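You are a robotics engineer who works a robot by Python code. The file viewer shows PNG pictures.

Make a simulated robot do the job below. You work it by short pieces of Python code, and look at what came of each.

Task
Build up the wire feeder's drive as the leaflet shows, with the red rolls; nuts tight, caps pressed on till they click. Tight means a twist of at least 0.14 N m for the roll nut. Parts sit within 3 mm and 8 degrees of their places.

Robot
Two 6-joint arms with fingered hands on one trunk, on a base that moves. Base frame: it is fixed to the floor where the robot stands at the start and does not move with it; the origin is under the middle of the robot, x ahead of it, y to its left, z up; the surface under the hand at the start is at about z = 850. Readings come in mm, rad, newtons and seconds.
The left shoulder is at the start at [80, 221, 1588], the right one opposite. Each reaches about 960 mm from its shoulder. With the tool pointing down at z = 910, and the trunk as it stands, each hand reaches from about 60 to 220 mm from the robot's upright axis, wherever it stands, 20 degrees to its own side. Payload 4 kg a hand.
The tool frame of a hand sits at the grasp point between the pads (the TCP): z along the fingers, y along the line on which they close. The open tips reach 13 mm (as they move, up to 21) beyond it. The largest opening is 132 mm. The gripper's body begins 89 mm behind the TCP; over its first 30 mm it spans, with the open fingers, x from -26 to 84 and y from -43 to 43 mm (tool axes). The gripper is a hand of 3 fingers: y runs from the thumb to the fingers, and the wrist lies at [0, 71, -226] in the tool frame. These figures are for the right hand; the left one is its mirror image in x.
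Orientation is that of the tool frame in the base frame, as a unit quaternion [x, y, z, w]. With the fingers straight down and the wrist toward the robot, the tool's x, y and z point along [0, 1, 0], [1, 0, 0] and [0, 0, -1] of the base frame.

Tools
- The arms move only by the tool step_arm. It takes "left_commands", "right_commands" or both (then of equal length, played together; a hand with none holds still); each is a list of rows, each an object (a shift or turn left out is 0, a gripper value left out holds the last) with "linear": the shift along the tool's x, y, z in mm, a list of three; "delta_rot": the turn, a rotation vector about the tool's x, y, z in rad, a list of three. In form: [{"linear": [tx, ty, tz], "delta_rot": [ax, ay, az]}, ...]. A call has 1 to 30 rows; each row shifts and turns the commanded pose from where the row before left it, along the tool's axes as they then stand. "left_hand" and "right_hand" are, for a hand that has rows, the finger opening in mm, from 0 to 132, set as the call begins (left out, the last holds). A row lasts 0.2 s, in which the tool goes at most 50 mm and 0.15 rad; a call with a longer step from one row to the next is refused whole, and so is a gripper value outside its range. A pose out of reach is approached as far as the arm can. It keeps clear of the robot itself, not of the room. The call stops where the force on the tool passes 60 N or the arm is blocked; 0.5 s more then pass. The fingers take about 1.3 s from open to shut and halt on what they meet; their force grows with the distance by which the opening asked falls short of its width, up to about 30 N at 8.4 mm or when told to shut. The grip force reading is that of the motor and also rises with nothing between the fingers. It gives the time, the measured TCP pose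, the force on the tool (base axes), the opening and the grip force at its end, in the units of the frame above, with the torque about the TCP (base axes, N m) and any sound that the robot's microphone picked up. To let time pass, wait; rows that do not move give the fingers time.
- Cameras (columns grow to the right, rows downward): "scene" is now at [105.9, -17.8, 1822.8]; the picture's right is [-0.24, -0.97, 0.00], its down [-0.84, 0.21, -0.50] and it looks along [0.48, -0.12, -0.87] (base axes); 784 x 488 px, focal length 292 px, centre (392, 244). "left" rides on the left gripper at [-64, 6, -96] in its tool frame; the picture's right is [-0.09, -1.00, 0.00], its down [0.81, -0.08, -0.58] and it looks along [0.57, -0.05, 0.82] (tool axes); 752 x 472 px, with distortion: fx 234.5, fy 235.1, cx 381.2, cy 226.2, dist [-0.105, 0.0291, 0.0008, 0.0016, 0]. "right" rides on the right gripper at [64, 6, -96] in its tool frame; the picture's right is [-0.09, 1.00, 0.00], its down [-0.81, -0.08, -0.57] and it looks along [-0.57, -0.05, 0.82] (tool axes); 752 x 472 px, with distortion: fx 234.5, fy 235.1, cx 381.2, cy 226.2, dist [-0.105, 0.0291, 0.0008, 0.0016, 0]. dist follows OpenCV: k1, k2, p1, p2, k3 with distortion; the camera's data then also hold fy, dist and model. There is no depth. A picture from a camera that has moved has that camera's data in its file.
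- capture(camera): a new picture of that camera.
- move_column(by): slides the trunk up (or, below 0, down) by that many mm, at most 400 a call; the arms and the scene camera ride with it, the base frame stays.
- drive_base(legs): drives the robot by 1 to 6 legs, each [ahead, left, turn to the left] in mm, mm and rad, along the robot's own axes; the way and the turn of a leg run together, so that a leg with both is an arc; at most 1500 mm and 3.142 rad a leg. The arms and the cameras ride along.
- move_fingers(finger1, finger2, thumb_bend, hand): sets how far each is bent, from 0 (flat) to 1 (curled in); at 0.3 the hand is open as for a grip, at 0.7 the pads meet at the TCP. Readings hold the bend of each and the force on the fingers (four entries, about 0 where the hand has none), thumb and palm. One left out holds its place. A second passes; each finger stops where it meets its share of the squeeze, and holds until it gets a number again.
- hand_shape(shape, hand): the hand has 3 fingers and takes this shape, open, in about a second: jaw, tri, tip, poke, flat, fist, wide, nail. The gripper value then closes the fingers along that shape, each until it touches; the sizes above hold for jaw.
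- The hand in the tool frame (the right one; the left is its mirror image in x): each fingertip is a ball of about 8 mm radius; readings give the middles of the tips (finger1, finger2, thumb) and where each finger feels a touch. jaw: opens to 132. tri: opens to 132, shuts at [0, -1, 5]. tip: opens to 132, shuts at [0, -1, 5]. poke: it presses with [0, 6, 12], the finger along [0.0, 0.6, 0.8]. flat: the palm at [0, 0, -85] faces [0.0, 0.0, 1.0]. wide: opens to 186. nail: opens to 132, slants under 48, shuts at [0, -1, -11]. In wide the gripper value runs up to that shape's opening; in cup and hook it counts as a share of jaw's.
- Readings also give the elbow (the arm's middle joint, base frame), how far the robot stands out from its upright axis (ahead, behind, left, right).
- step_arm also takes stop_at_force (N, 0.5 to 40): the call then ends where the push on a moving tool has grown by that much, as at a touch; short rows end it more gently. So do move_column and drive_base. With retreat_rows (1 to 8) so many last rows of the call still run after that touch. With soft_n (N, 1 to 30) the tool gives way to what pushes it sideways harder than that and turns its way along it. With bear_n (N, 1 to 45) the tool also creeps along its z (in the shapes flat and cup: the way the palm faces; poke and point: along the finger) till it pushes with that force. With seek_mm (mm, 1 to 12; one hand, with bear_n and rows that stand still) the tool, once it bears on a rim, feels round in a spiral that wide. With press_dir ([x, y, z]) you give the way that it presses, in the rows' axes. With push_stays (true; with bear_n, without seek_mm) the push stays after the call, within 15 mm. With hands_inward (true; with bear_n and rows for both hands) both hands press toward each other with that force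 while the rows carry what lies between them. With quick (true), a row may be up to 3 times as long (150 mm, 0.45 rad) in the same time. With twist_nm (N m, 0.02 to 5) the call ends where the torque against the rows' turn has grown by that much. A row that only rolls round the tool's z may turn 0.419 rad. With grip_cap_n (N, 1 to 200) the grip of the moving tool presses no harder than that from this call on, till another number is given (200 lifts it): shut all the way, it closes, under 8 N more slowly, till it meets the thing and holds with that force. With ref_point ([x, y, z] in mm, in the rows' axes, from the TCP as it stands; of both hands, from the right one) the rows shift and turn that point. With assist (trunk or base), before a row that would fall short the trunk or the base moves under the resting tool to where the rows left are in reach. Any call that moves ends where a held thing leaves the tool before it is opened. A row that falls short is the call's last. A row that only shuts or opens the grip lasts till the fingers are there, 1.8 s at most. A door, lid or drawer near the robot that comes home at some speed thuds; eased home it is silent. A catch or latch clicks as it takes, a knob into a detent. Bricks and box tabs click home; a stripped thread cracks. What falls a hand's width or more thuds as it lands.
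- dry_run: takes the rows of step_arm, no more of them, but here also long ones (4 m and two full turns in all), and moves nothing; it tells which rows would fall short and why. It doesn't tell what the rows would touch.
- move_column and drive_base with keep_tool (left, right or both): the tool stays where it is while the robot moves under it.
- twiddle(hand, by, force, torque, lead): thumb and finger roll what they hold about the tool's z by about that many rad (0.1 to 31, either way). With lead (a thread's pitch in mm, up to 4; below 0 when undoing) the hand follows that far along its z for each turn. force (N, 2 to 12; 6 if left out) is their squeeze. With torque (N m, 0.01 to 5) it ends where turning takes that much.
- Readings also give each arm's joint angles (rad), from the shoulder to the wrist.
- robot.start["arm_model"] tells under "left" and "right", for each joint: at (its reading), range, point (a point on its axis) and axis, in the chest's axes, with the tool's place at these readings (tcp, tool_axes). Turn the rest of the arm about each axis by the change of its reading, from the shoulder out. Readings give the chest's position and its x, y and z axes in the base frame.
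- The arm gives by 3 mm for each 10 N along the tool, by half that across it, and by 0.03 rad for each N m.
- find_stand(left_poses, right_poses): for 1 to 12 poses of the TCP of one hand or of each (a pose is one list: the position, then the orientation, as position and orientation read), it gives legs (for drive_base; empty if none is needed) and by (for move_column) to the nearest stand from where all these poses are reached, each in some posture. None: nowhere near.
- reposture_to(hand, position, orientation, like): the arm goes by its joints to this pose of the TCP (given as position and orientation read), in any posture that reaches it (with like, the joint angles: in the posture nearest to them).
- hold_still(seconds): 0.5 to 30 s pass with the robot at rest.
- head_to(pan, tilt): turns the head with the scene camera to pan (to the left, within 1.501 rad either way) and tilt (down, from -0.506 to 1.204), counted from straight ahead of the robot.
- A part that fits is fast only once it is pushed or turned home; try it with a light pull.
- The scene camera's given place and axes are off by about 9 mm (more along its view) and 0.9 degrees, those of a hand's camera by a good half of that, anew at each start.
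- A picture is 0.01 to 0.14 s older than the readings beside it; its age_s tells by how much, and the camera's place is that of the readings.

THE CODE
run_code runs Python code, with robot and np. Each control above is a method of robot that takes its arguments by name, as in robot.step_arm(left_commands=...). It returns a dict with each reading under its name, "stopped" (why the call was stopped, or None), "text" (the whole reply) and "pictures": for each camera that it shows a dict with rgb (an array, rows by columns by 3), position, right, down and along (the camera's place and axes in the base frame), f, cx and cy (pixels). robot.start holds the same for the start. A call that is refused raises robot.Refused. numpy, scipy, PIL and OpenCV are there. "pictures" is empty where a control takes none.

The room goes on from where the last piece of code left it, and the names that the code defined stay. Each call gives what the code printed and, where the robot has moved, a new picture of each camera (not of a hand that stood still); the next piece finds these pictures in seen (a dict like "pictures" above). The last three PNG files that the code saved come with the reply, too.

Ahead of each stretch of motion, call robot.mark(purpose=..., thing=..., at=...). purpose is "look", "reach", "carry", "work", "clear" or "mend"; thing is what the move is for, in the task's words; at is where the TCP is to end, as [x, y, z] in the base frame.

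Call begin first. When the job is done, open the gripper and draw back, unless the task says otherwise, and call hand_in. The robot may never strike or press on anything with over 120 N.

Request:
begin()

```text
The code runs in /workdir/runs/start0.
clock: 0.0
left_position: [443.9, 593.1, 986.8]
left_orientation: [0.708, 0.707, 0.0, 0.001]
left_force: [0.1, -0.6, -0.1]
left_ft_torque: [-0.03, 0.03, 0.0]
left_opening: 132.0
left_grip_force: 0.0
left_shape: jaw
left_bend: [0.3, 0.3, 0.3]
left_finger forces: [0.0, 0.0, 0.1, 0.0, 0.0, 0.1]
left_fingertips: [[-11.9, 73.6, 4.6], [12.3, 74.1, 4.4], [-0.1, -75.1, 4.0]]
left_joint angles: [0.714, 0.567, 0.0, 0.883, -0.473, -1.972, -0.784]
left_elbow: [255.8, 374.4, 1291.3]
right_position: [463.2, -611.0, 984.5]
right_orientation: [0.707, 0.707, -0.001, -0.001]
right_force: [-0.6, 0.3, 0.2]
right_ft_torque: [-0.01, -0.01, 0.01]
right_opening: 132.0
right_grip_force: 0.0
right_shape: jaw
right_bend: [0.3, 0.3, 0.3]
right_finger forces: [0.0, 0.0, 0.0, 0.1, 0.0, 0.0]
right_fingertips: [[11.9, 74.0, 6.0], [-11.9, 74.3, 4.8], [0.3, -74.9, 4.6]]
right_joint angles: [0.714, 0.71, 0.0, 0.628, -0.456, -1.871, -0.73]
right_elbow: [287.4, -396.7, 1325.6]
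trunk travel left (down, up): [-840.0, 0.0]
robot x, y, heading: [0.4, -1.0, -0.002]
stands out: [602.0, 290.0, 648.0, 667.0]
chest position: [5.0, -0.8, 1587.9]
chest axes: [[1.0, 0.0, -0.0027], [0.0, 1.0, 0.0001], [0.0027, -0.0001, 1.0]]
head pan, tilt: [-0.243, 1.047]
at 0 s; pictures: scene, right, left
```

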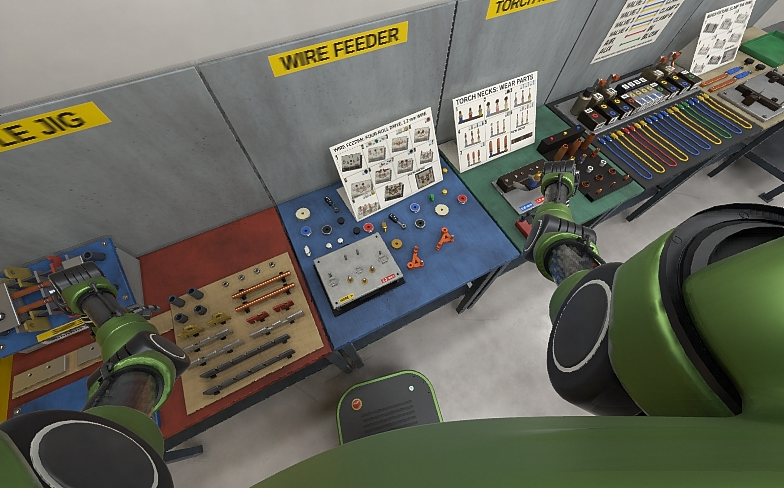

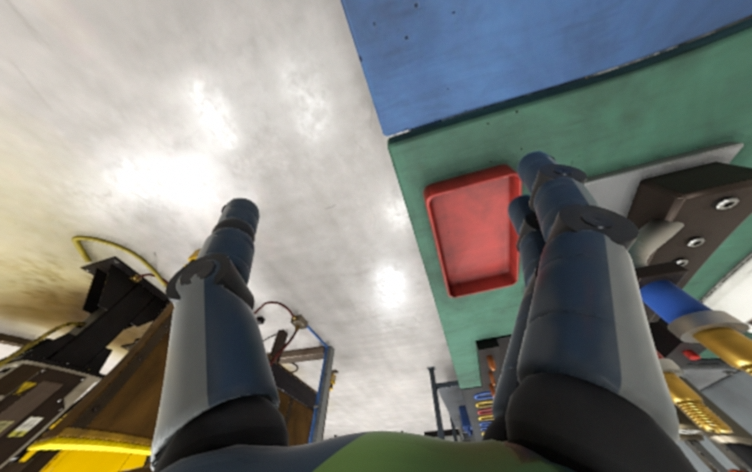

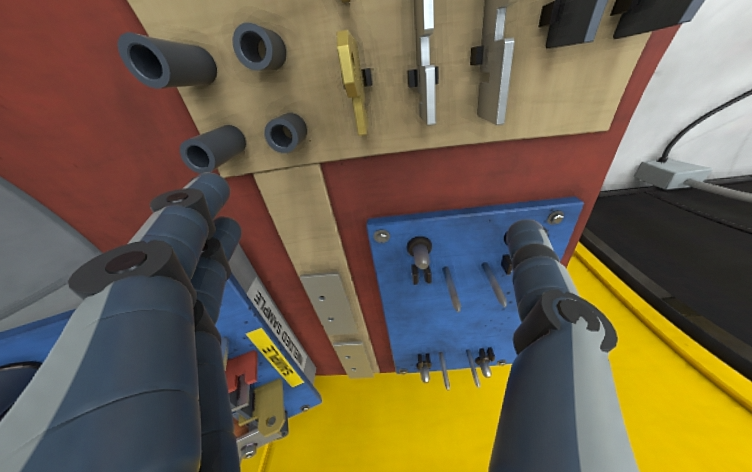

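```python
from PIL import Image
import cv2, json
s=robot.start
print(s.keys())
p=s['pictures']['scene']
print({k:v for k,v in p.items() if k!='rgb'})
def crop(pic,box,sc,name):
    im=pic['rgb'] if isinstance(pic,dict) else pic
    x0,y0,x1,y1=box
    Image.fromarray(im[y0:y1,x0:x1]).resize((int((x1-x0)*sc),int((y1-y0)*sc)),Image.BICUBIC).save(name)
crop(p,(270,90,530,330),5,'a.png')
print(s['arm_model'])
```

```text
dict_keys(['stopped', 'text', 'clock', 'left_position', 'left_orientation', 'left_force', 'left_ft_torque', 'left_opening', 'left_grip_force', 'left_shape', 'left_bend', 'left_finger forces', 'left_fingertips', 'left_joint angles', 'left_elbow', 'right_position', 'right_orientation', 'right_force', 'right_ft_torque', 'right_opening', 'right_grip_force', 'right_shape', 'right_bend', 'right_finger forces', 'right_fingertips', 'right_joint angles', 'right_elbow', 'trunk travel left (down, up)', 'robot x, y, heading', 'stands out', 'chest position', 'chest axes', 'head pan, tilt', 'pictures', 'arm_model'])
{'position': array([ 105.9,  -17.8, 1822.8]), 'right': array([-2.407e-01, -9.706e-01,  6.000e-04]), 'down': array([-0.8418,  0.2085, -0.4979]), 'along': array([ 0.4832, -0.1203, -0.8672]), 'f': 291.8, 'cx': 392.0, 'cy': 244.0, 'age_s': 0.031}
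{'left': {'at': [0.71332, 0.56741, 0.0, 0.88383, -0.47298, -1.97135, -0.78313], 'range': [[-1.8675, 1.8675], [-1.15192, 2.16421], [0.0, 0.0], [0.03491, 2.56563], [-2.86234, 2.86234], [-2.00713, 2.00713], [-3.00197, 3.00197]], 'point': [[75.4, 221.0, 103.9], [75.7, 221.0, 0.3], [121.6, 260.5, -94.4], [253.1, 373.8, -295.1], [331.9, 441.9, -345.6], [506.6, 593.0, -372.9], [461.9, 592.9, -426.7]], 'axis': [[-0.0027, 0.0001, 1.0], [0.6543, -0.7562, 0.0019], [0.0, 0.0, 0.0], [0.6543, -0.7562, 0.0019], [-0.7512, -0.6496, 0.1174], [0.5425, -0.7088, -0.4508], [0.6392, 0.0002, 0.769]], 'slides': [False, False, False, False, False, False, False], 'tcp': [437.0, 592.9, -598.8], 'tool_axes': [[0.0, 1.0, -0.0002], [1.0, 0.0, 0.0047], [0.0047, -0.0002, -1.0]]}, 'right': {'at': [0.71384, 0.70948, 0.0, 0.62867, -0.45483, -1.87029, -0.7299], 'range': [[-1.8675, 1.8675], [-1.15192, 2.16421], [0.0, 0.0], [0.03491, 2.56563], [-2.86234, 2.86234], [-2.00713, 2.00713], [-3.00197, 3.00197]], 'point': [[75.4, -220.7, 104.0], [75.7, -220.7, 0.4], [131.3, -268.7, -84.8], [282.8, -399.5, -258.8], [356.8, -463.5, -320.8], [528.0, -611.7, -373.9], [483.3, -611.7, -427.7]], 'axis': [[0.0027, -0.0001, -1.0], [-0.6548, -0.7558, -0.0017], [0.0, 0.0, 0.0], [-0.6548, -0.7558, -0.0017], [0.7361, -0.6372, -0.2283], [-0.5128, -0.7452, 0.4262], [-0.6393, 0.0001, -0.769]], 'slides': [False, False, False, False, False, False, False], 'tcp': [458.3, -611.7, -599.8], 'tool_axes': [[0.0001, 1.0, 0.0001], [1.0, -0.0001, 0.0046], [0.0046, 0.0001, -1.0]]}}
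at 0 s; pictures: a.png
```

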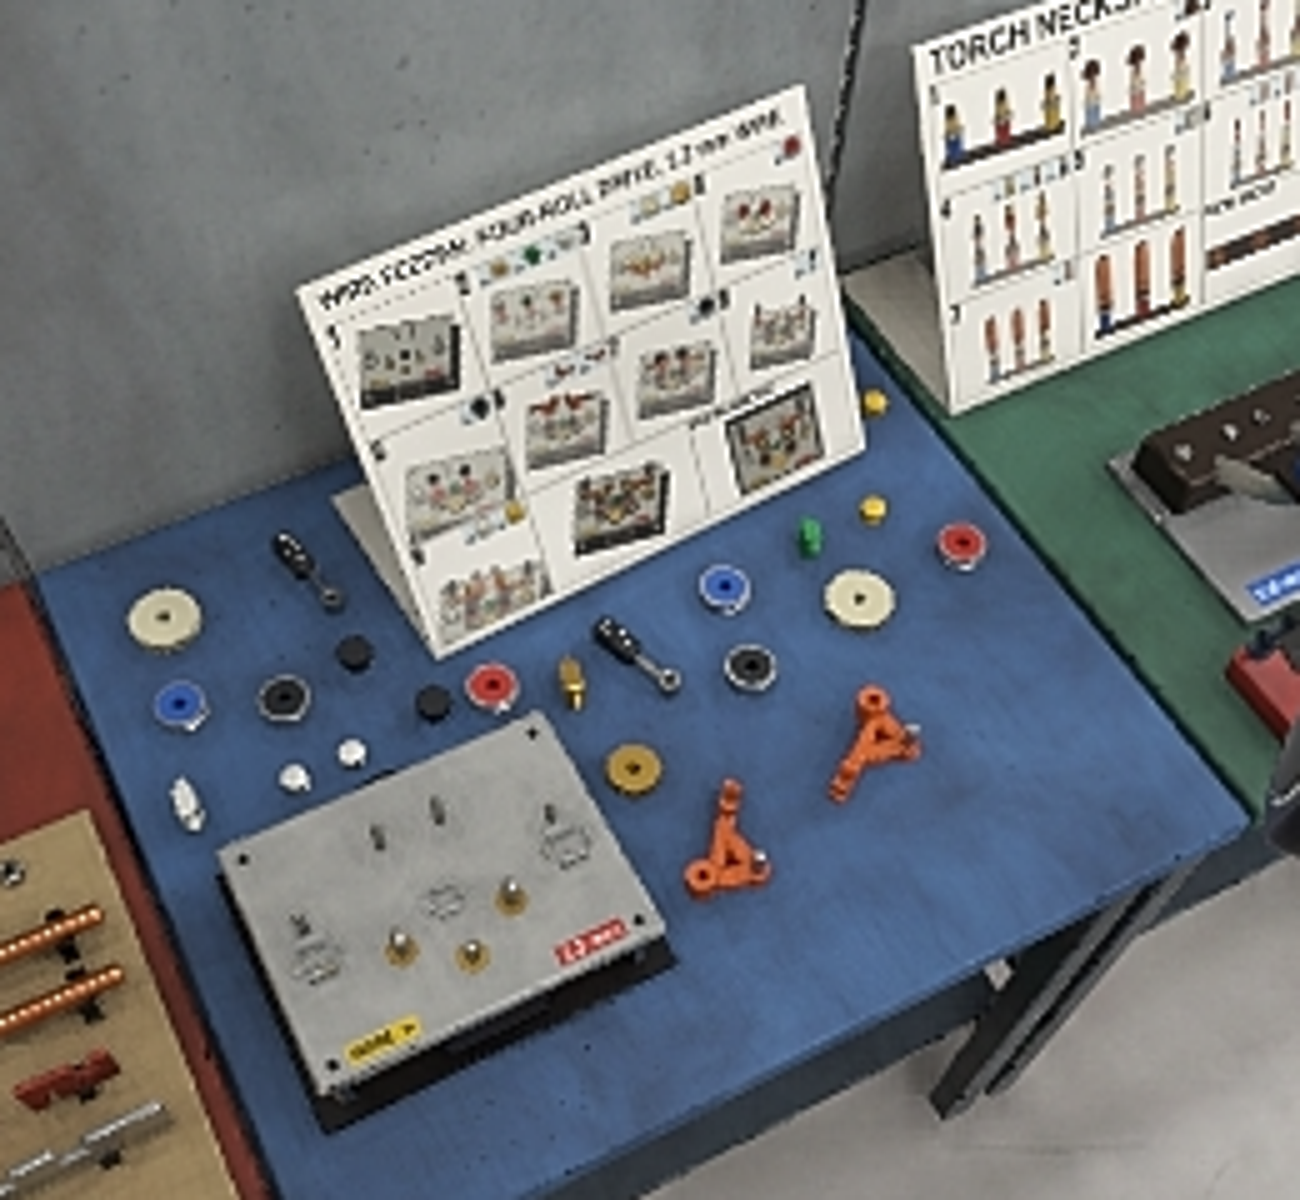

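```python
from scipy.spatial.transform import Rotation as Rot
np.set_printoptions(precision=1,suppress=True,linewidth=160)
def ray(pic,u,v):
    if 'dist' in pic and pic['dist'] is not None:
        K=np.array([[pic['f'],0,pic['cx']],[0,pic.get('fy',pic['f']),pic['cy']],[0,0,1]])
        xy=cv2.undistortPointsIter(np.array([[[u,v]]],float),K,np.array(pic['dist'],float),None,None,(3,100,1e-9))[0,0]
    else:
        xy=[(u-pic['cx'])/pic['f'],(v-pic['cy'])/pic['f']]
    d=np.array(pic['along'])+xy[0]*np.array(pic['right'])+xy[1]*np.array(pic['down'])
    return np.array(pic['position'],float),d/np.linalg.norm(d)
def hit(pic,u,v,z):
    o,d=ray(pic,u,v); return o+d*(z-o[2])/d[2]
def proj(pic,P):
    P=np.atleast_2d(np.array(P,float))-pic['position']
    c=np.stack([P@pic['right'],P@pic['down'],P@pic['along']],1)
    K=np.array([[pic['f'],0,pic['cx']],[0,pic.get('fy',pic['f']),pic['cy']],[0,0,1]])
    d=np.array(pic['dist'],float) if 'dist' in pic else np.zeros(5)
    return cv2.projectPoints(c,np.zeros(3),np.zeros(3),K,d)[0][:,0]
p0=s['pictures']['scene']
pts=dict(plateNL=(322,1095),plateNR=(665,935),plateFR=(537,712),plateFL=(220,855),leafL=(440,658),leafR=(865,452),tabNR=(1255,820),tabFL=(40,578),tabFR=(845,290),
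gearL=(165,618),blueL=(180,705),blackL=(283,697),tensL=(305,570),nutA=(354,652),nutB=(433,703),redA=(492,686),whiteA=(351,752),whiteB=(294,777),wguide=(187,803),brass=(571,682),tensR=(635,655),pinion=(633,768),blueR=(724,587),blackR=(750,666),green=(810,535),gearR=(859,598),redB=(961,543),yelA=(873,509),yelB=(874,402),armA=(728,850),armB=(875,745))
for k,(a,b) in pts.items():
    print(k,hit(p0,270+a/5-.4,90+b/5-.4,855))
print({k:v for k,v in s['pictures']['right'].items() if k!='rgb'})
print([m for m in dir(robot) if not m.startswith('_')])
```

```text
plateNL [447.1  99.8 855. ]
plateNR [ 504.9 -156.5  855. ]
plateFR [ 711.9 -108.1  855. ]
plateFL [646.1 146.8 855. ]
leafL [780.4 -43.7 855. ]
leafR [ 905.4 -444.7  855. ]
tabNR [ 488.7 -610.8  855. ]
tabFL [938.7 263.  855. ]
tabFR [1101.6 -491.9  855. ]
gearL [872.9 166.4 855. ]
blueL [785.6 162.7 855. ]
blackL [773.6  83.2 855. ]
tensL [894.3  48.9 855. ]
nutA [802.7  22.2 855. ]
nutB [739.7 -30.5 855. ]
redA [744.2 -78.7 855. ]
whiteA [710.8  39.  855. ]
whiteB [699.2  84.6 855. ]
wguide [696.1 166.1 855. ]
brass [ 732.8 -140.3  855. ]
tensR [ 745.7 -196.   855. ]
pinion [ 644.7 -168.5  855. ]
blueR [ 793.8 -284.1  855. ]
blackR [ 713.4 -282.5  855. ]
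green [ 828.8 -369.7  855. ]
gearR [ 756.3 -388.6  855. ]
redB [ 790.1 -490.3  855. ]
yelA [ 842.8 -430.5  855. ]
yelB [ 959.6 -471.7  855. ]
armA [ 559.7 -219.6  855. ]
armB [ 619.6 -355.2  855. ]
{'position': array([ 469.8, -546.6, 1081.1]), 'right': array([ 1. , -0.1, -0. ]), 'down': array([-0.1, -0.8,  0.6]), 'along': array([-0.1, -0.6, -0.8]), 'f': 234.5, 'cx': 381.2, 'cy': 226.2, 'fy': 235.1, 'dist': array([-0.1,  0. ,  0. ,  0. ,  0. ]), 'model': 'radial', 'age_s': 0.024}
['Refused', 'start']
at 0 s; pictures: none, as the robot has not moved
```

```python
np.set_printoptions(precision=2,suppress=True,linewidth=170)
AM=s['arm_model']
def fk(h,q):
    m=AM[h]; T=np.eye(4); pts=[]
    for i in range(7):
        a=np.array(m['axis'][i],float); pt=np.array(m['point'][i],float)
        pts.append((T@np.r_[pt,1])[:3])
        if np.linalg.norm(a)<.5: continue
        R=Rot.from_rotvec(a/np.linalg.norm(a)*(q[i]-m['at'][i])).as_matrix()
        Ti=np.eye(4);Ti[:3,:3]=R;Ti[:3,3]=pt-R@pt
        T=T@Ti
    T0=np.eye(4);T0[:3,:3]=np.array(m['tool_axes']).T;T0[:3,3]=m['tcp']
    return T@T0,np.array(pts)
def Rdown(psi):
    a=np.radians(psi); y=np.array([np.cos(a),np.sin(a),0]); z=np.array([0,0,-1.]); return np.stack([np.cross(y,z),y,z],1)
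from scipy.optimize import least_squares
IDX=[0,1,3,4,5,6]
def ik(h,P,R,q0=None,lim=True):
    # P,R in chest frame
    m=AM[h]; q0=np.array(m['at'] if q0 is None else q0,float)
    rg=np.array(m['range'])[IDX]
    def f(x):
        q=np.zeros(7);q[IDX]=x;T,_=fk(h,q)
        return np.r_[(T[:3,3]-P),200*Rot.from_matrix(T[:3,:3]@R.T).as_rotvec()]
    r=least_squares(f,np.clip(q0[IDX],rg[:,0]+1e-3,rg[:,1]-1e-3),bounds=(rg[:,0],rg[:,1]),xtol=1e-5,ftol=1e-6,max_nfev=60)
    q=np.zeros(7);q[IDX]=r.x
    return q,np.linalg.norm(r.fun)
# analytic quick check
def quick(h,P,R):
    m=AM[h];pt=np.array(m['point']);S=pt[1];L1=np.linalg.norm(pt[3]-pt[1]);L2=np.linalg.norm(pt[5]-pt[3])
    W=P+R@np.array([0,70.7,-225.6]);d=W-S;D=np.linalg.norm(d)
    if D>L1+L2-3: return None
    e=d/D;n=np.array([0,0,-1.]);n=n-e*(n@e);n/=np.linalg.norm(n)
    a=(L1**2-L2**2+D*D)/(2*D);E=S+a*e+np.sqrt(L1**2-a*a)*n
    fl=R@np.array([0,-.6393,.769]);fa=(W-E)/L2
    return np.arccos(fl@fa),E,D
print(hit(p0,385,375,250),hit(p0,385,375,150),hit(p0,333,350,850),hit(p0,521,254,850),hit(p0,277,206,850),hit(p0,440,148,850))
for zs in (1450,1380,1300,1230):
  print('shoulder',zs)
  for r in (300,400,500,600,700,750):
    ok=[]
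    for psi in range(0,181,10):
        o=quick('right',np.array([76+r,-221,880-zs]),Rdown(psi))
        if o and o[0]<1.95: ok.append(psi)
    o=quick('right',np.array([76+r,-221,880-zs]),Rdown(180))
    print(r,ok[:1],ok[-1:],None if o is None else (round(o[0],2),o[1]+[0,0,zs]))
```

```text
[266.04 -22.72 250.  ] [276.22 -23.03 150.  ] [315.71 122.98 850.  ] [ 488.79 -614.51  850.  ] [939.42 267.12 850.  ] [1102.57 -499.92  850.  ]
shoulder 1450
300 [80] [180] (np.float64(0.92), array([ -38.49, -220.55, 1091.23]))
400 [70] [180] (np.float64(0.97), array([  62.69, -220.69, 1073.74]))
500 [60] [180] (np.float64(0.94), array([ 161.92, -220.76, 1083.51]))
600 [70] [180] (np.float64(0.83), array([ 261.63, -220.81, 1122.56]))
700 [180] [180] (np.float64(0.47), array([ 388.8 , -220.85, 1240.6 ]))
750 [] [] None
shoulder 1380
300 [90] [180] (np.float64(1.13), array([ -27.43, -220.57, 1017.9 ]))
400 [90] [180] (np.float64(1.18), array([  76.7 , -220.7 , 1003.51]))
500 [80] [180] (np.float64(1.14), array([ 173.  , -220.77, 1016.29]))
600 [30] [180] (np.float64(1.03), array([ 265.02, -220.81, 1054.51]))
700 [130] [180] (np.float64(0.79), array([ 362.55, -220.84, 1135.93]))
750 [] [] None
shoulder 1300
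300 [110] [180] (np.float64(1.42), array([   9.79, -220.61,  929.32]))
400 [110] [180] (np.float64(1.43), array([ 112.24, -220.73,  925.29]))
500 [100] [180] (np.float64(1.36), array([ 201.01, -220.79,  944.95]))
600 [80] [180] (np.float64(1.23), array([ 282.83, -220.82,  985.54]))
700 [110] [180] (np.float64(1.02), array([ 364.48, -220.84, 1058.23]))
750 [150] [180] (np.float64(0.8), array([ 412.11, -220.85, 1130.48]))
shoulder 1230
300 [130] [180] (np.float64(1.7), array([  71.07, -220.69,  853.54]))
400 [120] [180] (np.float64(1.66), array([ 160.99, -220.78,  863.29]))
500 [110] [180] (np.float64(1.55), array([ 237.22, -220.81,  889.88]))
600 [90] [180] (np.float64(1.4), array([ 307.5 , -220.83,  933.22]))
700 [90] [180] (np.float64(1.18), array([ 376.68, -220.84, 1003.57]))
750 [130] [180] (np.float64(1.0), array([ 413.76, -220.85, 1063.78]))
at 0 s; pictures: none, as the robot has not moved
```

```python
crop(p0,(280,220,600,450),4,'a.png')
crop(p0,(320,100,450,230),9,'b.png')
crop(p0,(440,60,700,280),4,'c.png')
```

```text
at 0 s; pictures: a.png, b.png, c.png
```

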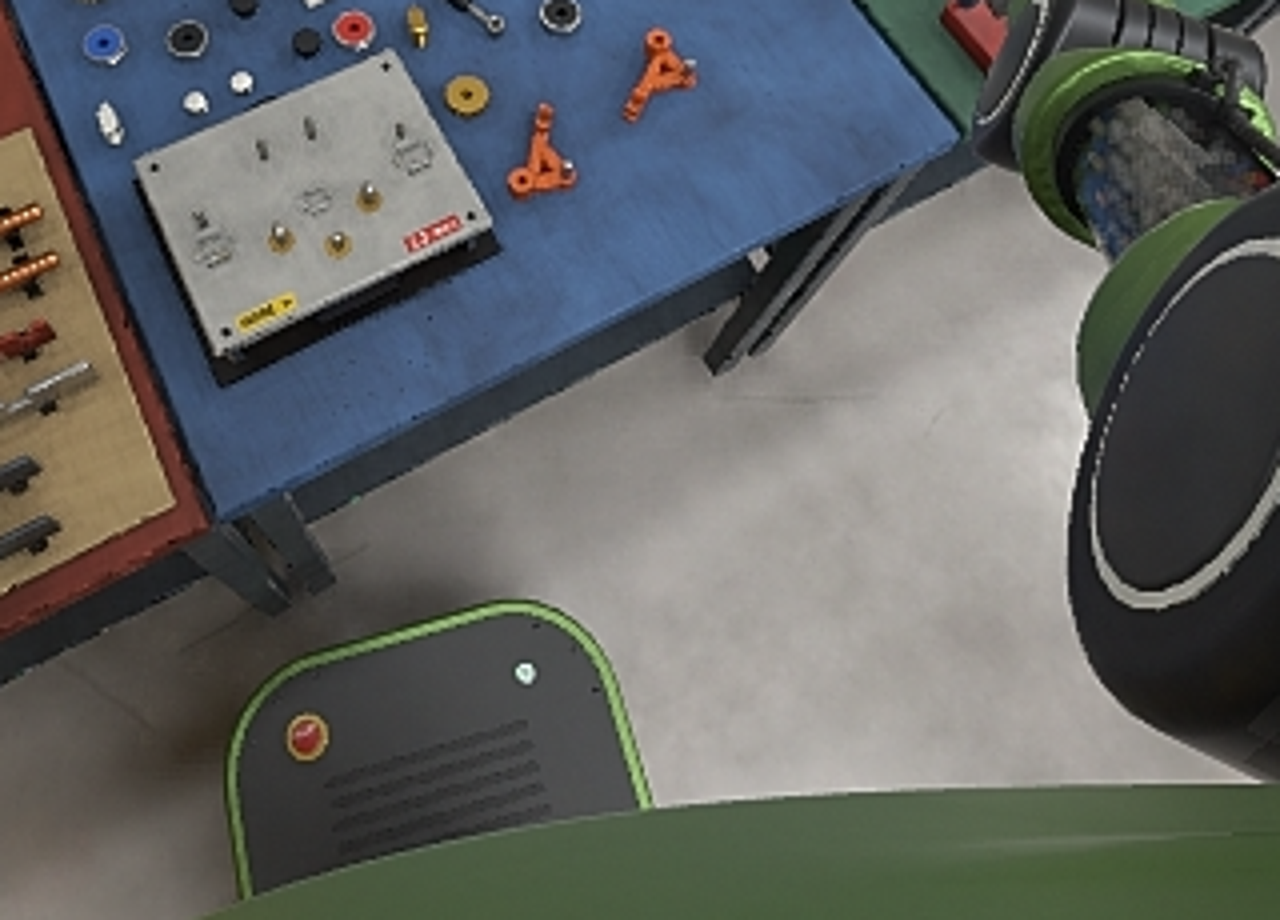

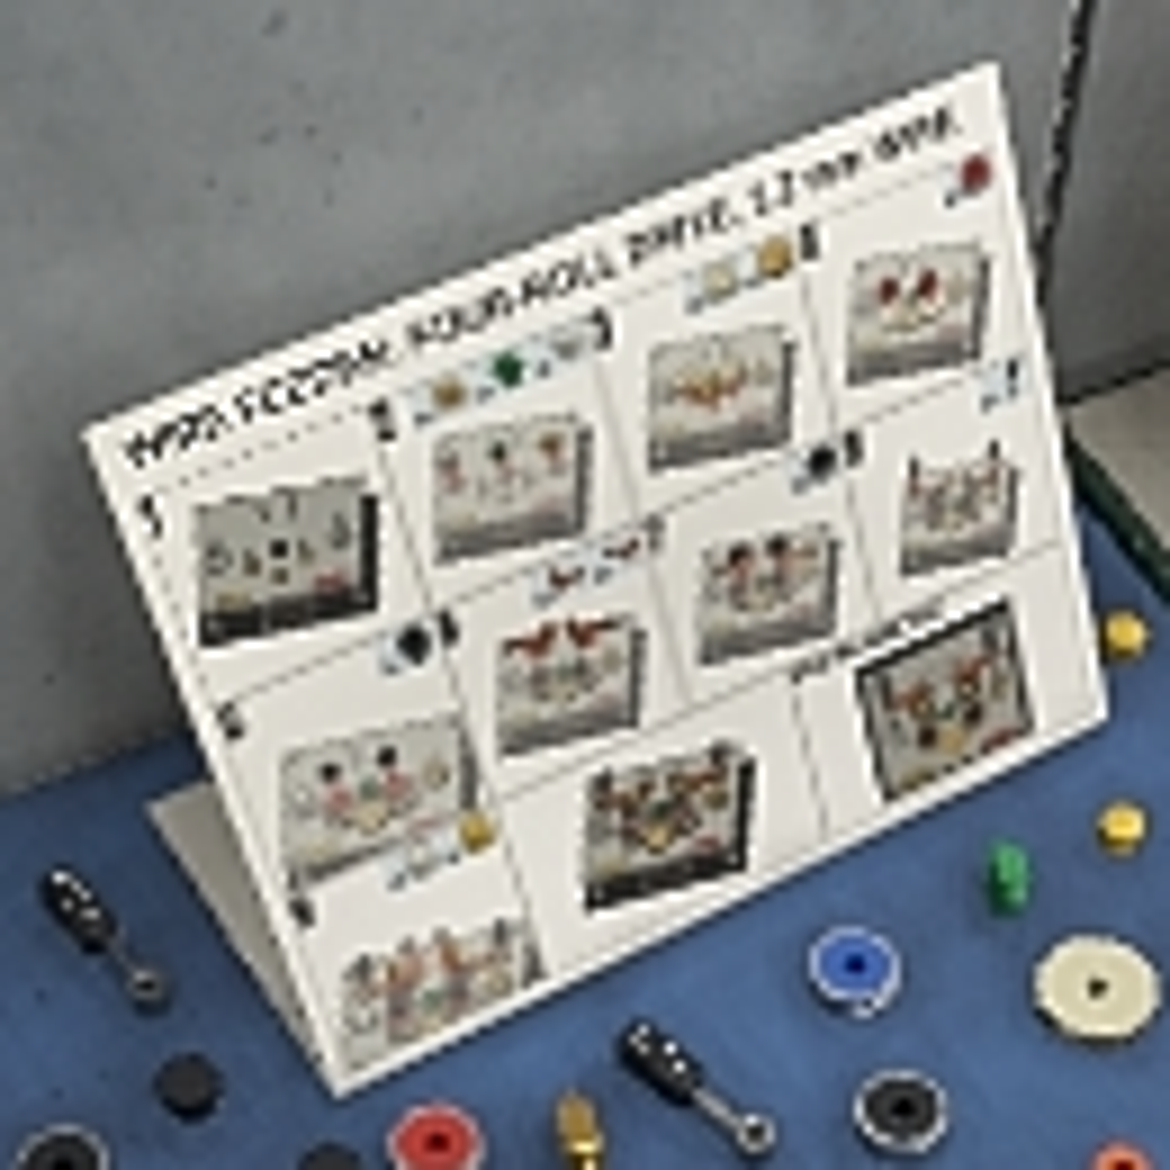

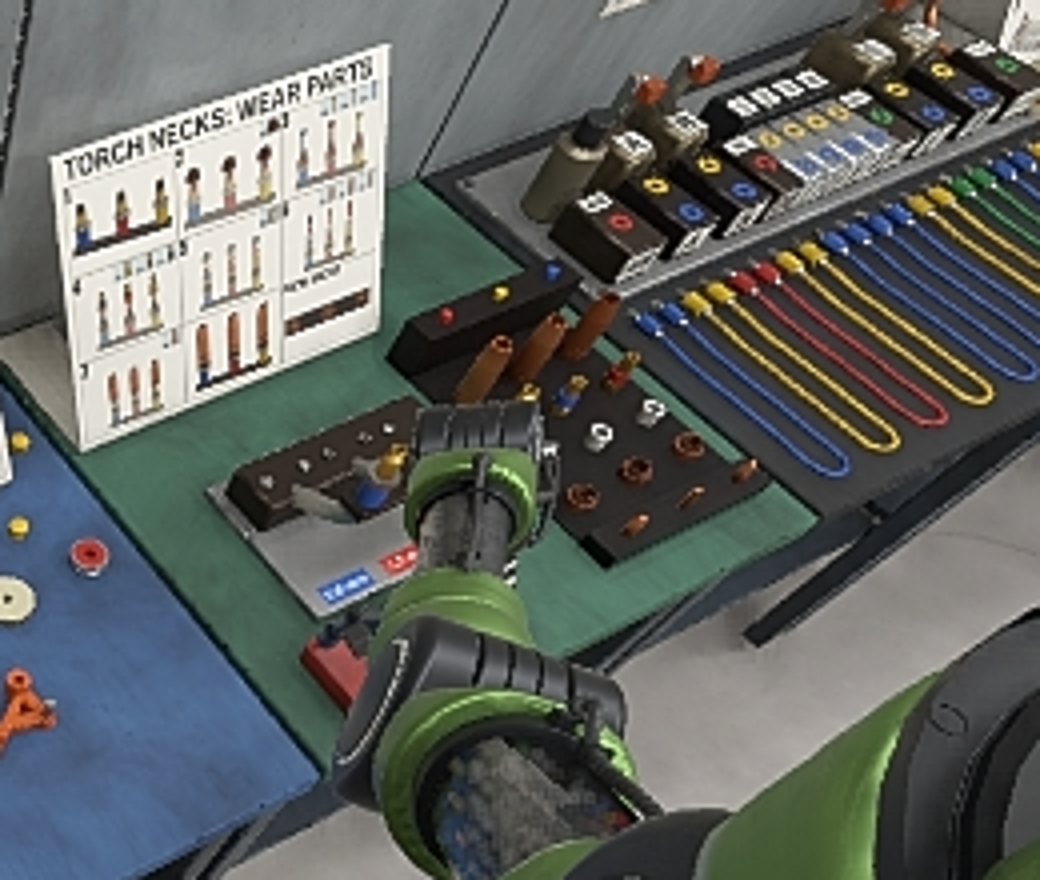

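```python
TH=np.radians(12.8); U=np.array([np.cos(TH),np.sin(TH),0]); Wv=np.array([-np.sin(TH),np.cos(TH),0])
def uw(P): return np.array([P@U,P@Wv,P[2]])
def xy(u,w,z): return u*U+w*Wv+np.array([0,0,z])
for nm,(a,b),z in [('legL',(335,585),0),('legL2',(305,597),0),('legR',(715,375),0),('baseL',(228,780),250),('baseR',(640,770),250),('baseF',(400,625),250)]:
    P=hit(p0,280+a/4,220+b/4,z);print(nm,P,uw(P))
for z in (1080,1110,1140):
    A=hit(p0,329.5,147,z);B=hit(p0,430.5,107,z);print(z,uw(A),uw(B),np.linalg.norm(A-B))
print(uw(hit(p0,357.5,221,850)),uw(hit(p0,442.7,180,850)))
# analytic IK
def ika(h,P,R):
    m=AM[h];pt=np.array(m['point'],float);ax=np.array(m['axis'],float);at=np.array(m['at'])
    T0=np.array(m['tool_axes']).T; wl=T0.T@(pt[5]-m['tcp'])
    W=P+R@wl;S=pt[1];L1=np.linalg.norm(pt[3]-S);L2=np.linalg.norm(pt[5]-pt[3]);d=W-S;D=np.linalg.norm(d)
    if D>L1+L2-1: return []
    sg=1 if h=='left' else -1
    q=np.zeros(7);q[0]=at[0]+sg*(np.arctan2(d[1],d[0])-np.arctan2(pt[5][1]-S[1],pt[5][0]-S[0]))
    def ang(D,dz):
        return np.arccos(-dz/D)-np.arccos((L1**2+D*D-L2**2)/(2*L1*D)), np.pi-np.arccos((L1**2+L2**2-D*D)/(2*L1*L2))
    a,b=ang(D,d[2]);d0=pt[5]-S;a0,b0=ang(np.linalg.norm(d0),d0[2])
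    q[1]=at[1]+a-a0;q[3]=at[3]+b-b0
    Rm=np.eye(3)
    for i in (0,1,3): Rm=Rm@Rot.from_rotvec(ax[i]/np.linalg.norm(ax[i])*(q[i]-at[i])).as_matrix()
    Rw=Rm.T@R@T0.T
    a5,a6,a7=[ax[i]/np.linalg.norm(ax[i]) for i in (4,5,6)]
    v=Rw@a7;out=[]
    c=np.arccos(np.clip(v@a5,-1,1))
    for q6 in (-c,c):
        R6=Rot.from_rotvec(a6*(q6-at[5])).as_matrix();u=R6@a7
        up=u-a5*(u@a5);vp=v-a5*(v@a5);d5=np.arctan2(np.cross(up,vp)@a5,up@vp)
        R7=(Rot.from_rotvec(a5*d5).as_matrix()@R6).T@Rw;d7=Rot.from_matrix(R7).as_rotvec()@a7
        wrap=lambda x:(x+np.pi)%(2*np.pi)-np.pi
        qq=q.copy();qq[4]=wrap(at[4]+d5);qq[5]=q6;qq[6]=wrap(at[6]+d7);out.append(qq)
    return out
def margin(h,q):
    rg=np.array(AM[h]['range'])[IDX];return np.min(np.minimum(q[IDX]-rg[:,0],rg[:,1]-q[IDX]))
q=ika('right',np.array([500,-221,-500.]),Rdown(120));print(q,[fk('right',x)[0][:3,3] for x in q])
def ranges(l):
    o=[];
    for x in l:
        if o and x-o[-1][1]<=5:o[-1][1]=x
        else:o.append([x,x])
    return o
for zs in (1588,1520,1450,1380,1320):
  for r in (300,400,500,600,700):
    res=[[],[]]
    for psi in range(-180,180,5):
        for i,qq in enumerate(ika('right',np.array([76+r,-221,900-zs]),Rdown(psi))):
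            if margin('right',qq)>.03:res[i].append(psi)
    print(zs,r,ranges(res[0]),'|',ranges(res[1]))
```

```text
legL [366.53  85.58   0.  ] [376.38   2.25   0.  ]
legL2 [361.13 130.77   0.  ] [381.13  47.51   0.  ]
legR [ 525.37 -558.48    0.  ] [ 388.59 -660.99    0.  ]
baseL [153.74 233.   250.  ] [201.54 193.15 250.  ]
baseR [  48.02 -235.15  250.  ] [  -5.27 -239.95  250.  ]
baseF [266.47   2.51 250.  ] [260.41 -56.59 250.  ]
1080 [ 944.34 -212.96 1080.  ] [ 977.65 -656.8  1080.  ] 445.0897500362217
1110 [ 910.21 -206.01 1110.  ] [ 942.18 -631.92 1110.  ] 427.1135888877475
1140 [ 876.08 -199.06 1140.  ] [ 906.7  -607.05 1140.  ] 409.13742773927333
[ 755.8  -216.45  850.  ] [ 787.71 -637.73  850.  ]
[array([-0.15,  0.07,  0.  ,  1.9 , -0.64, -1.65, -2.1 ]), array([-0.15,  0.07,  0.  ,  1.9 ,  2.5 ,  1.65,  1.04])] [array([ 500.23, -221.52, -499.77]), array([ 500.21, -221.54, -499.77])]
1588 300 [[-175, -50], [50, 175]] | [[-165, -50], [50, 165]]
1588 400 [[-170, -35], [35, 170]] | [[-160, -35], [35, 160]]
1588 500 [[-170, -50], [50, 170]] | [[-160, -50], [50, 160]]
1588 600 [[-175, -140], [140, 175]] | [[-165, -140], [140, 165]]
1588 700 [] | []
1520 300 [[-170, -70], [70, 170]] | [[-160, -70], [70, 160]]
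1520 400 [[-170, -65], [65, 170]] | [[-160, -65], [65, 160]]
1520 500 [[-170, -45], [40, 170]] | [[-160, -45], [40, 160]]
1520 600 [[-170, -95], [95, 170]] | [[-160, -95], [95, 160]]
1520 700 [] | []
1450 300 [[-170, -85], [85, 170]] | [[-160, -85], [85, 160]]
1450 400 [[-170, -80], [80, 170]] | [[-155, -80], [80, 155]]
1450 500 [[-170, -70], [70, 170]] | [[-155, -70], [70, 155]]
1450 600 [[-170, -60], [60, 170]] | [[-155, -60], [60, 155]]
1450 700 [[-170, -150], [150, 170]] | [[-160, -150], [150, 160]]
1380 300 [[-170, -100], [100, 170]] | [[-155, -100], [100, 155]]
1380 400 [[-170, -95], [95, 170]] | [[-155, -95], [95, 155]]
1380 500 [[-170, -85], [85, 170]] | [[-155, -85], [85, 155]]
1380 600 [[-170, -65], [65, 170]] | [[-155, -65], [65, 155]]
1380 700 [[-170, -120], [120, 170]] | [[-155, -120], [120, 155]]
1320 300 [[-170, -115], [115, 170]] | [[-155, -115], [115, 155]]
1320 400 [[-165, -110], [110, 165]] | [[-155, -110], [110, 155]]
1320 500 [[-170, -100], [100, 165]] | [[-155, -100], [100, 155]]
1320 600 [[-170, -80], [80, 170]] | [[-155, -80], [80, 155]]
1320 700 [[-170, -100], [100, 170]] | [[-155, -100], [100, 155]]
at 0 s; pictures: none, as the robot has not moved
```

```python
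ST=dict(s)
def upd(r):
    global ST
    ST={**ST,**{k:v for k,v in r.items() if k!='pictures'}}
    return r
def pose(h):
    return np.array(ST[h+'_position'],float),Rot.from_quat(ST[h+'_orientation']).as_matrix()
def quat(R): return Rot.from_matrix(R).as_quat().tolist()
def chest():
    return np.array(ST['chest position'],float),np.array(ST['chest axes'],float).T
def ikb(h,P,R,dz=0):
    c,A=chest();o=ika(h,A.T@(np.array(P)-c-[0,0,dz]),A.T@R)
    return [(q,round(margin(h,q),2)) for q in o]
def rotv(ax,deg): return Rot.from_rotvec(np.array(ax,float)/np.linalg.norm(ax)*np.radians(deg)).as_matrix()
PR=np.array([590,-130,1190.]);RR=rotv([0,1,0],-22)@Rdown(94)
PL=np.array([380,280,1150.]);RL=Rdown(-145)
print(RR, ikb('right',PR,RR));print(ikb('left',PL,RL))
print(robot.find_stand(left_poses=[PL.tolist()+quat(RL)],right_poses=[PR.tolist()+quat(RR)]))
def rows_for(P0,R0,way,vmax=45,wmax=.14,ease=True):
    """way: list of (P,R); straight segments, eased at start and end"""
    poses=[];segs=[];Pa,Ra=P0,R0
    for Pb,Rb in way:
        Pb=np.array(Pb,float);rv=Rot.from_matrix(Rb@Ra.T).as_rotvec()
        L=max(np.linalg.norm(Pb-Pa)/vmax,np.linalg.norm(rv)/wmax,1e-6);segs.append((Pa,Ra,Pb,rv,L));Pa,Ra=Pb,Rb
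    return segs
def sample(segs,n,ease=True):
    tot=sum(x[4] for x in segs);out=[]
    w=np.ones(n)
    if ease and n>=4: w[0]=.5;w[-1]=.35;w[-2]=.75
    ts=np.cumsum(w)/w.sum()*tot
    for t in ts:
        for i,(Pa,Ra,Pb,rv,L) in enumerate(segs):
            if t<=L+1e-9 or i==len(segs)-1:
                f=min(t/L,1);out.append((Pa+(Pb-Pa)*f,Rot.from_rotvec(rv*f).as_matrix()@Ra));break
            t-=L
    return out
def nrows(segs,ease=True):
    tot=sum(x[4] for x in segs);n=int(np.ceil(tot-1e-6))
    return max(1,n) if (not ease or n<3) else int(np.ceil(tot+1.4))
def torows(P0,R0,poses):
    rows=[];Pa,Ra=P0,R0
    for Pb,Rb in poses:
        rows.append({'linear':(Ra.T@(Pb-Pa)).tolist(),'delta_rot':Rot.from_matrix(Ra.T@Rb).as_rotvec().tolist()});Pa,Ra=Pb,Rb
    return rows
for h,P,R in(('left',PL,RL),('right',PR,RR)):
    P0,R0=pose(h)
    sg=rows_for(P0,R0,[(P0+[0,0,60],R0),(P,R)]);ps=sample(sg,nrows(sg))
    print(h,len(ps),[ (ikb(h,*x)[0][1] if ikb(h,*x) else None) for x in ps])
```

```text
[[-0.92 -0.06  0.37]
 [-0.07  1.    0.  ]
 [-0.37 -0.03 -0.93]] [(array([-0.37,  0.29,  0.  ,  1.86, -0.86, -1.9 , -1.53]), np.float64(0.11)), (array([-0.37,  0.29,  0.  ,  1.86,  2.28,  1.9 ,  1.61]), np.float64(0.11))]
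[(array([ 0.08, -0.27,  0.  ,  2.43, -0.33, -1.54, -2.71]), np.float64(0.14)), (array([ 0.08, -0.27,  0.  ,  2.43,  2.81,  1.54,  0.43]), np.float64(0.05))]
{'stopped': None, 'text': 'legs: []\nby: 0.0', 'legs': [], 'by': 0.0, 'pictures': {}}
left 21 [np.float64(-0.02), np.float64(-0.13), np.float64(-0.12), np.float64(-0.1), np.float64(-0.07), np.float64(-0.04), np.float64(-0.0), np.float64(0.04), np.float64(0.08), np.float64(0.13), np.float64(0.17), np.float64(0.21), np.float64(0.25), np.float64(0.29), np.float64(0.33), np.float64(0.31), np.float64(0.26), np.float64(0.22), np.float64(0.18), np.float64(0.15), np.float64(0.14)]
right 15 [np.float64(0.06), np.float64(-0.07), np.float64(-0.11), np.float64(-0.13), np.float64(-0.13), np.float64(-0.13), np.float64(-0.12), np.float64(-0.1), np.float64(-0.08), np.float64(-0.05), np.float64(-0.02), np.float64(0.01), np.float64(0.06), np.float64(0.09), np.float64(0.11)]
at 0 s; pictures: scene
```

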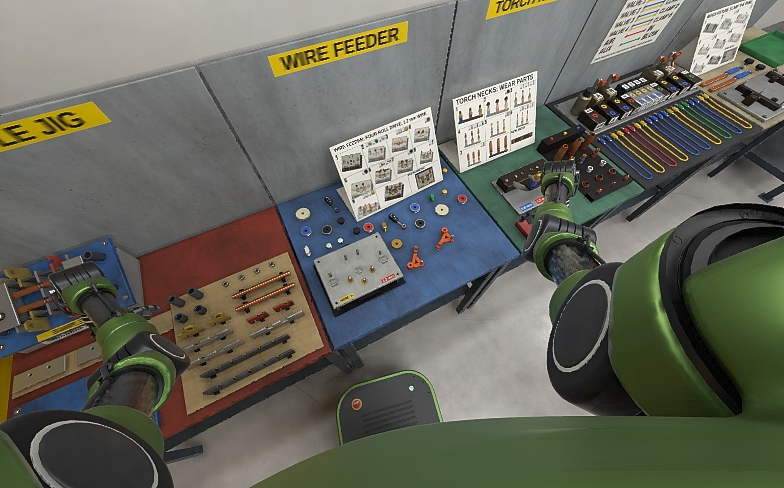

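```python
def jpath(h,P,R,n,br=0):
    c,A=chest();q0=np.array(ST[h+'_joint angles']);q1=ikb(h,P,R)[br][0]
    P0,R0=pose(h);out=[]
    def F(q):
        T,_=fk(h,q);return c+A@T[:3,3],A@T[:3,:3]
    a=F(q0);b=F(q1);e0=P0-a[0];e1=P-b[0];r0=Rot.from_matrix(R0@a[1].T).as_rotvec();r1=Rot.from_matrix(R@b[1].T).as_rotvec()
    w=np.ones(n);w[0]=.5;w[-1]=.35;w[-2]=.75
    for t in np.cumsum(w)/w.sum():
        p,r=F(q0+(q1-q0)*t);out.append((p+e0*(1-t)+e1*t,Rot.from_rotvec(r0*(1-t)+r1*t).as_matrix()@r))
    return out
def rmax(rows): return max(np.linalg.norm(r['linear']) for r in rows),max(np.linalg.norm(r['delta_rot']) for r in rows)
pl=jpath('left',PL,RL,22);pr=jpath('right',PR,RR,22)
rl=torows(*pose('left'),pl);rr=torows(*pose('right'),pr)
print(rmax(rl),rmax(rr));print(np.array([np.r_[a[0],b[0]] for a,b in zip(pl,pr)]))
print(robot.dry_run(left_commands=rl,right_commands=rr)['text'])
```

```text
(np.float64(23.064522426023952), np.float64(0.12773483831056193)) (np.float64(29.197629967740156), np.float64(0.08860374621184845))
[[ 450.9   583.72  986.44  474.91 -603.45  987.7 ]
 [ 463.38  564.32  986.63  497.46 -587.04  994.5 ]
 [ 473.74  544.24  987.97  518.71 -568.96 1001.79]
 [ 481.95  523.71  990.38  538.54 -549.33 1009.56]
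 [ 487.98  502.95  993.76  556.82 -528.3  1017.77]
 [ 491.87  482.19  998.03  573.44 -505.98 1026.4 ]
 [ 493.65  461.64 1003.12  588.29 -482.55 1035.43]
 [ 493.42  441.54 1008.97  601.3  -458.16 1044.83]
 [ 491.3   422.07 1015.53  612.38 -432.97 1054.58]
 [ 487.42  403.43 1022.75  621.49 -407.16 1064.65]
 [ 481.95  385.76 1030.62  628.59 -380.9  1075.  ]
 [ 475.06  369.23 1039.11  633.64 -354.36 1085.63]
 [ 466.95  353.92 1048.23  636.66 -327.74 1096.49]
 [ 457.82  339.94 1058.    637.63 -301.2  1107.57]
 [ 447.87  327.33 1068.45  636.59 -274.92 1118.84]
 [ 437.3   316.13 1079.62  633.57 -249.07 1130.26]
 [ 426.29  306.34 1091.56  628.63 -223.83 1141.82]
 [ 415.02  297.92 1104.33  621.84 -199.36 1153.48]
 [ 403.65  290.84 1118.01  613.28 -175.81 1165.22]
 [ 392.31  285.03 1132.66  603.05 -153.33 1177.01]
 [ 383.89  281.45 1144.34  594.35 -137.25 1185.86]
 [ 380.    280.   1150.    590.   -130.   1190.  ]]
every row is in reach
left fingertips at the last pose, as now bent (base frame): [[310.0, 247.0, 1145.0], [324.0, 227.0, 1145.0], [439.0, 322.0, 1146.0]]
right fingertips at the last pose, as now bent (base frame): [[575.0, -57.0, 1181.0], [597.0, -56.0, 1190.0], [595.0, -205.0, 1190.0]]
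at 0 s; pictures: scene
```

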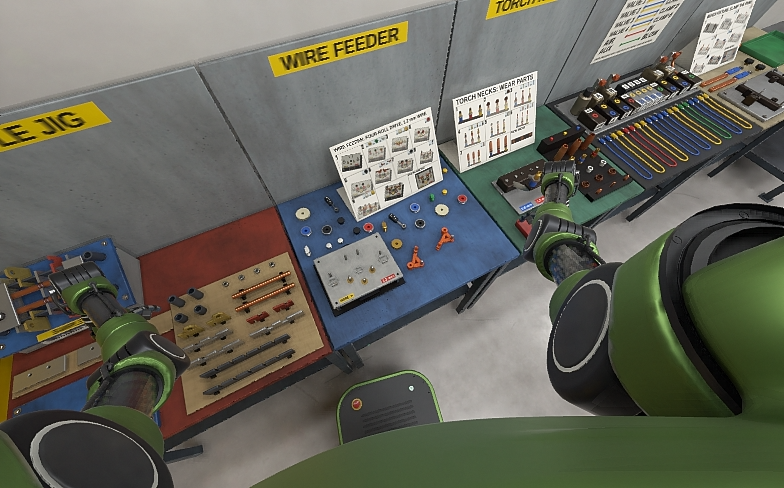

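```python
import pickle
LOG=[]
def keep(r,tag=''):
    upd(r)
    for c,pc in r.get('pictures',{}).items():
        d=dict(pc);d['cam']=c;d['tag']=tag
        if c in('left','right'): d['P'],d['R']=pose(c)
        LOG.append(d)
    return r
def brief(r,hs=('left','right')):
    print('stopped:',r['stopped'],'| t',r.get('clock'),'| chest',r.get('chest position'))
    for h in hs:
        if h+'_position' in r:
            P,R=pose(h);print(h,P,'uw',uw(P),'psi %.1f tilt %.1f'%(np.degrees(np.arctan2(R[1,1],R[0,1])),np.degrees(np.arccos(-R[2,2]))),'F',r[h+'_force'],'T',r[h+'_ft_torque'],'open',r[h+'_opening'],'grip',r[h+'_grip_force'])
    for l in r['text'].split('\n'):
        if not any(l.startswith(x) for x in('left_','right_','clock','trunk t','robot x','stands','chest','head pan')):print('  >',l)
robot.mark(purpose='look',thing='leaflet and drive plate',at=PR.tolist())
r=keep(robot.step_arm(left_commands=rl,right_commands=rr),'ready');brief(r)
print(r['text'])
```

```text
stopped: None | t 5.7 | chest [2.2, 0.5, 1587.3]
left [ 378.3  279.4 1150.9] uw [ 430.8   188.64 1150.9 ] psi -144.8 tilt 0.0 F [-0.3, -0.2, -0.1] T [-0.01, 0.0, 0.02] open 132.0 grip 0.1
right [ 588.7 -131.4 1192.4] uw [ 544.96 -258.56 1192.4 ] psi 93.5 tilt 22.2 F [1.5, 0.3, -0.1] T [0.0, -0.02, 0.02] open 132.0 grip 0.1
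  > left joints allow a turn about the tool's z of: [0.175, -0.873]
  > right joints allow a turn about the tool's z of: [0.175, -1.571]
clock: 5.7
left_position: [378.3, 279.4, 1150.9]
left_orientation: [0.888, -0.46, 0.0, 0.0]
left_force: [-0.3, -0.2, -0.1]
left_ft_torque: [-0.01, 0.0, 0.02]
left_opening: 132.0
left_grip_force: 0.1
left_shape: jaw
left_bend: [0.3, 0.3, 0.3]
left_finger forces: [0.0, 0.0, 0.0, 0.0, 0.0, 0.0]
left_fingertips: [[-11.9, 73.6, 4.6], [12.3, 74.1, 4.4], [-0.1, -75.1, 4.0]]
left_joint angles: [0.07, -0.276, 0.0, 2.442, -0.339, -1.543, -2.698]
left_elbow: [14.6, 216.7, 1214.7]
right_position: [588.7, -131.4, 1192.4]
right_orientation: [-0.033, 0.981, -0.009, 0.192]
right_force: [1.5, 0.3, -0.1]
right_ft_torque: [0.0, -0.02, 0.02]
right_opening: 132.0
right_grip_force: 0.1
right_shape: jaw
right_bend: [0.3, 0.3, 0.3]
right_finger forces: [0.0, 0.0, 0.0, 0.0, 0.0, 0.0]
right_fingertips: [[11.9, 74.0, 6.0], [-11.9, 74.3, 4.8], [0.3, -74.9, 4.6]]
right_joint angles: [-0.367, 0.288, 0.0, 1.881, -0.866, -1.904, -1.541]
right_elbow: [213.9, -169.6, 1238.1]
left joints allow a turn about the tool's z of: [0.175, -0.873]
right joints allow a turn about the tool's z of: [0.175, -1.571]
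trunk travel left (down, up): [-840.0, 0.0]
robot x, y, heading: [0.4, -1.0, -0.002]
stands out: [608.0, 290.0, 354.0, 313.0]
chest position: [2.2, 0.5, 1587.3]
chest axes: [[1.0, 0.0, -0.0018], [0.0, 1.0, -0.0004], [0.0018, 0.0004, 1.0]]
head pan, tilt: [-0.243, 1.047]
at 6 s; pictures: scene, right, left
```

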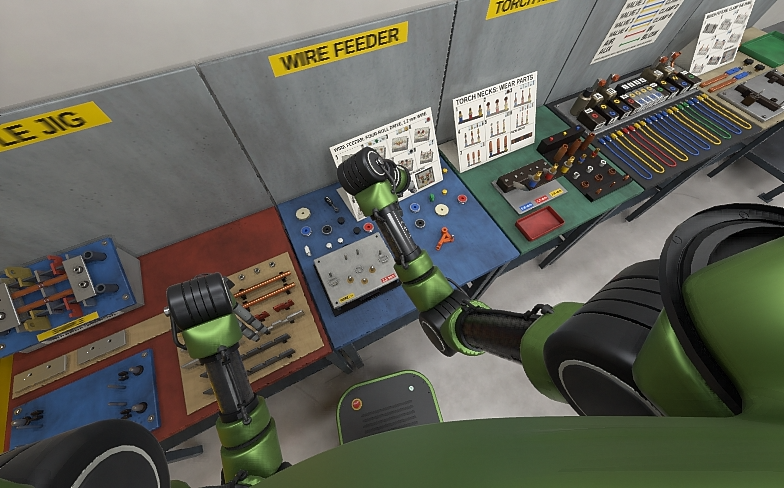

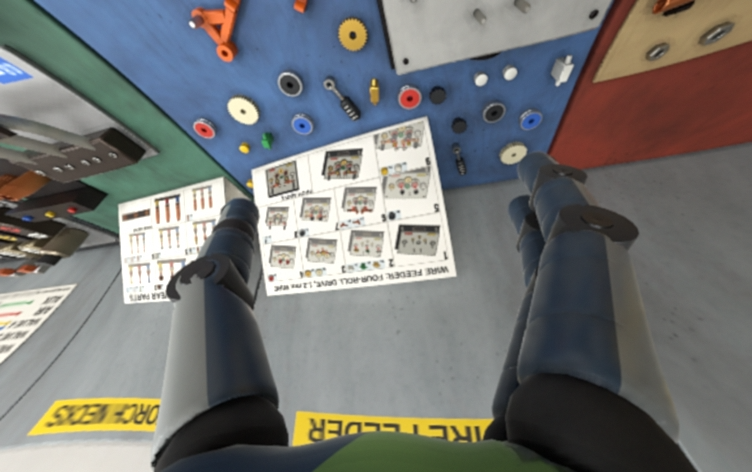

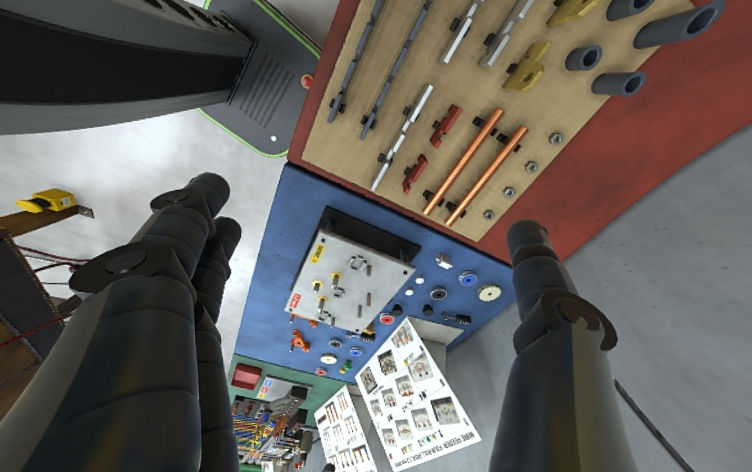

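```python
robot.mark(purpose='look',thing='leaflet of the wire feeder',at=xy(700,-430,1190).tolist())
r=keep(robot.drive_base(legs=[[51,-276,0.224],[90,-18,0]]),'drive');brief(r);print(r['robot x, y, heading'])
```

```text
stopped: None | t 9.3 | chest [173.6, -269.4, 1587.3]
left [ 476.8   86.8 1149.5] uw [ 484.18  -20.99 1149.5 ] psi -131.8 tilt 0.0 F [0.2, -0.7, 0.4] T [0.0, 0.01, 0.01] open 132.0 grip 0.1
right [ 774.8 -266.7 1193.2] uw [ 696.46 -431.73 1193.2 ] psi 106.4 tilt 22.2 F [-0.5, 1.1, 0.3] T [-0.06, -0.02, 0.02] open 132.0 grip 0.0
[175.4, -268.2, 0.222]
at 9 s; pictures: scene, right, left
```

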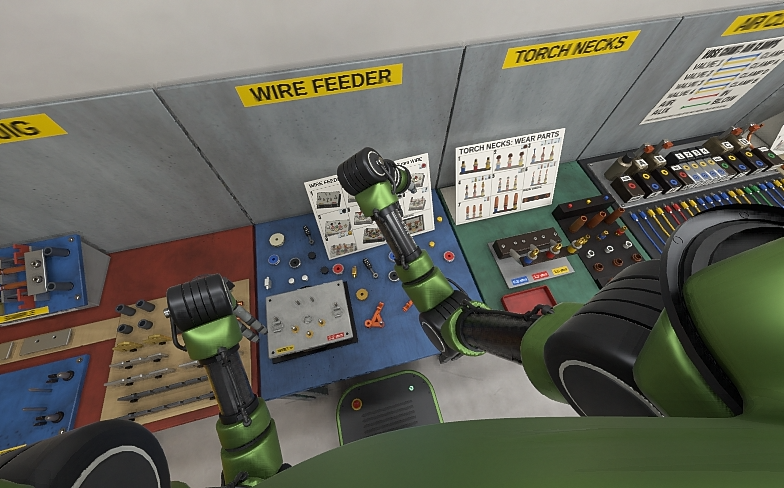

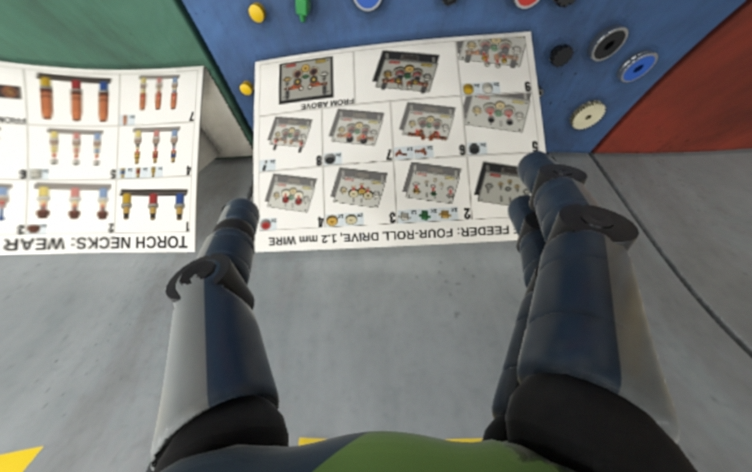

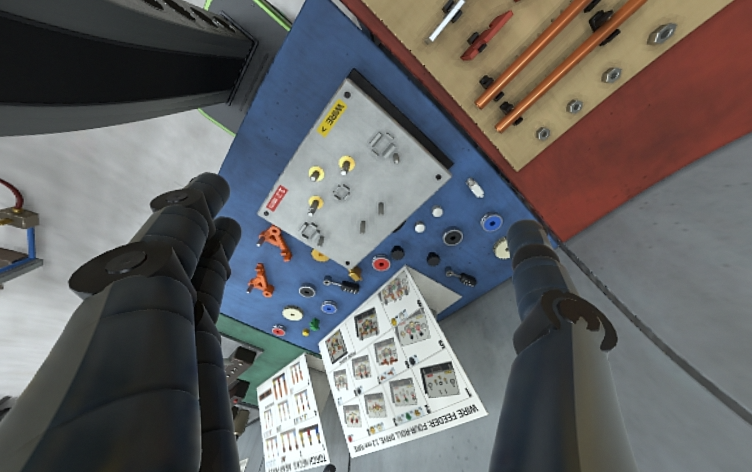

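```python
robot.mark(purpose='look',thing='leaflet and drive plate',at=xy(696,-432,1053).tolist())
r=keep(robot.move_column(by=-140),'col');brief(r)
def cap(c,tag=''):
    r=robot.capture(camera=c);keep(r,tag);return LOG[-1]
```

```text
stopped: None | t 11.7 | chest [176.7, -269.8, 1447.7]
left [ 477.3   85.8 1010.8] uw [ 484.45  -22.08 1010.8 ] psi -131.8 tilt 0.0 F [-0.2, -0.1, -0.7] T [-0.03, 0.0, -0.02] open 132.0 grip 0.1
right [ 777.6 -265.9 1053. ] uw [ 699.37 -431.57 1053.  ] psi 106.4 tilt 22.2 F [-0.6, -0.5, 0.6] T [-0.01, 0.02, 0.0] open 132.0 grip 0.0
at 12 s; pictures: scene, right, left
```

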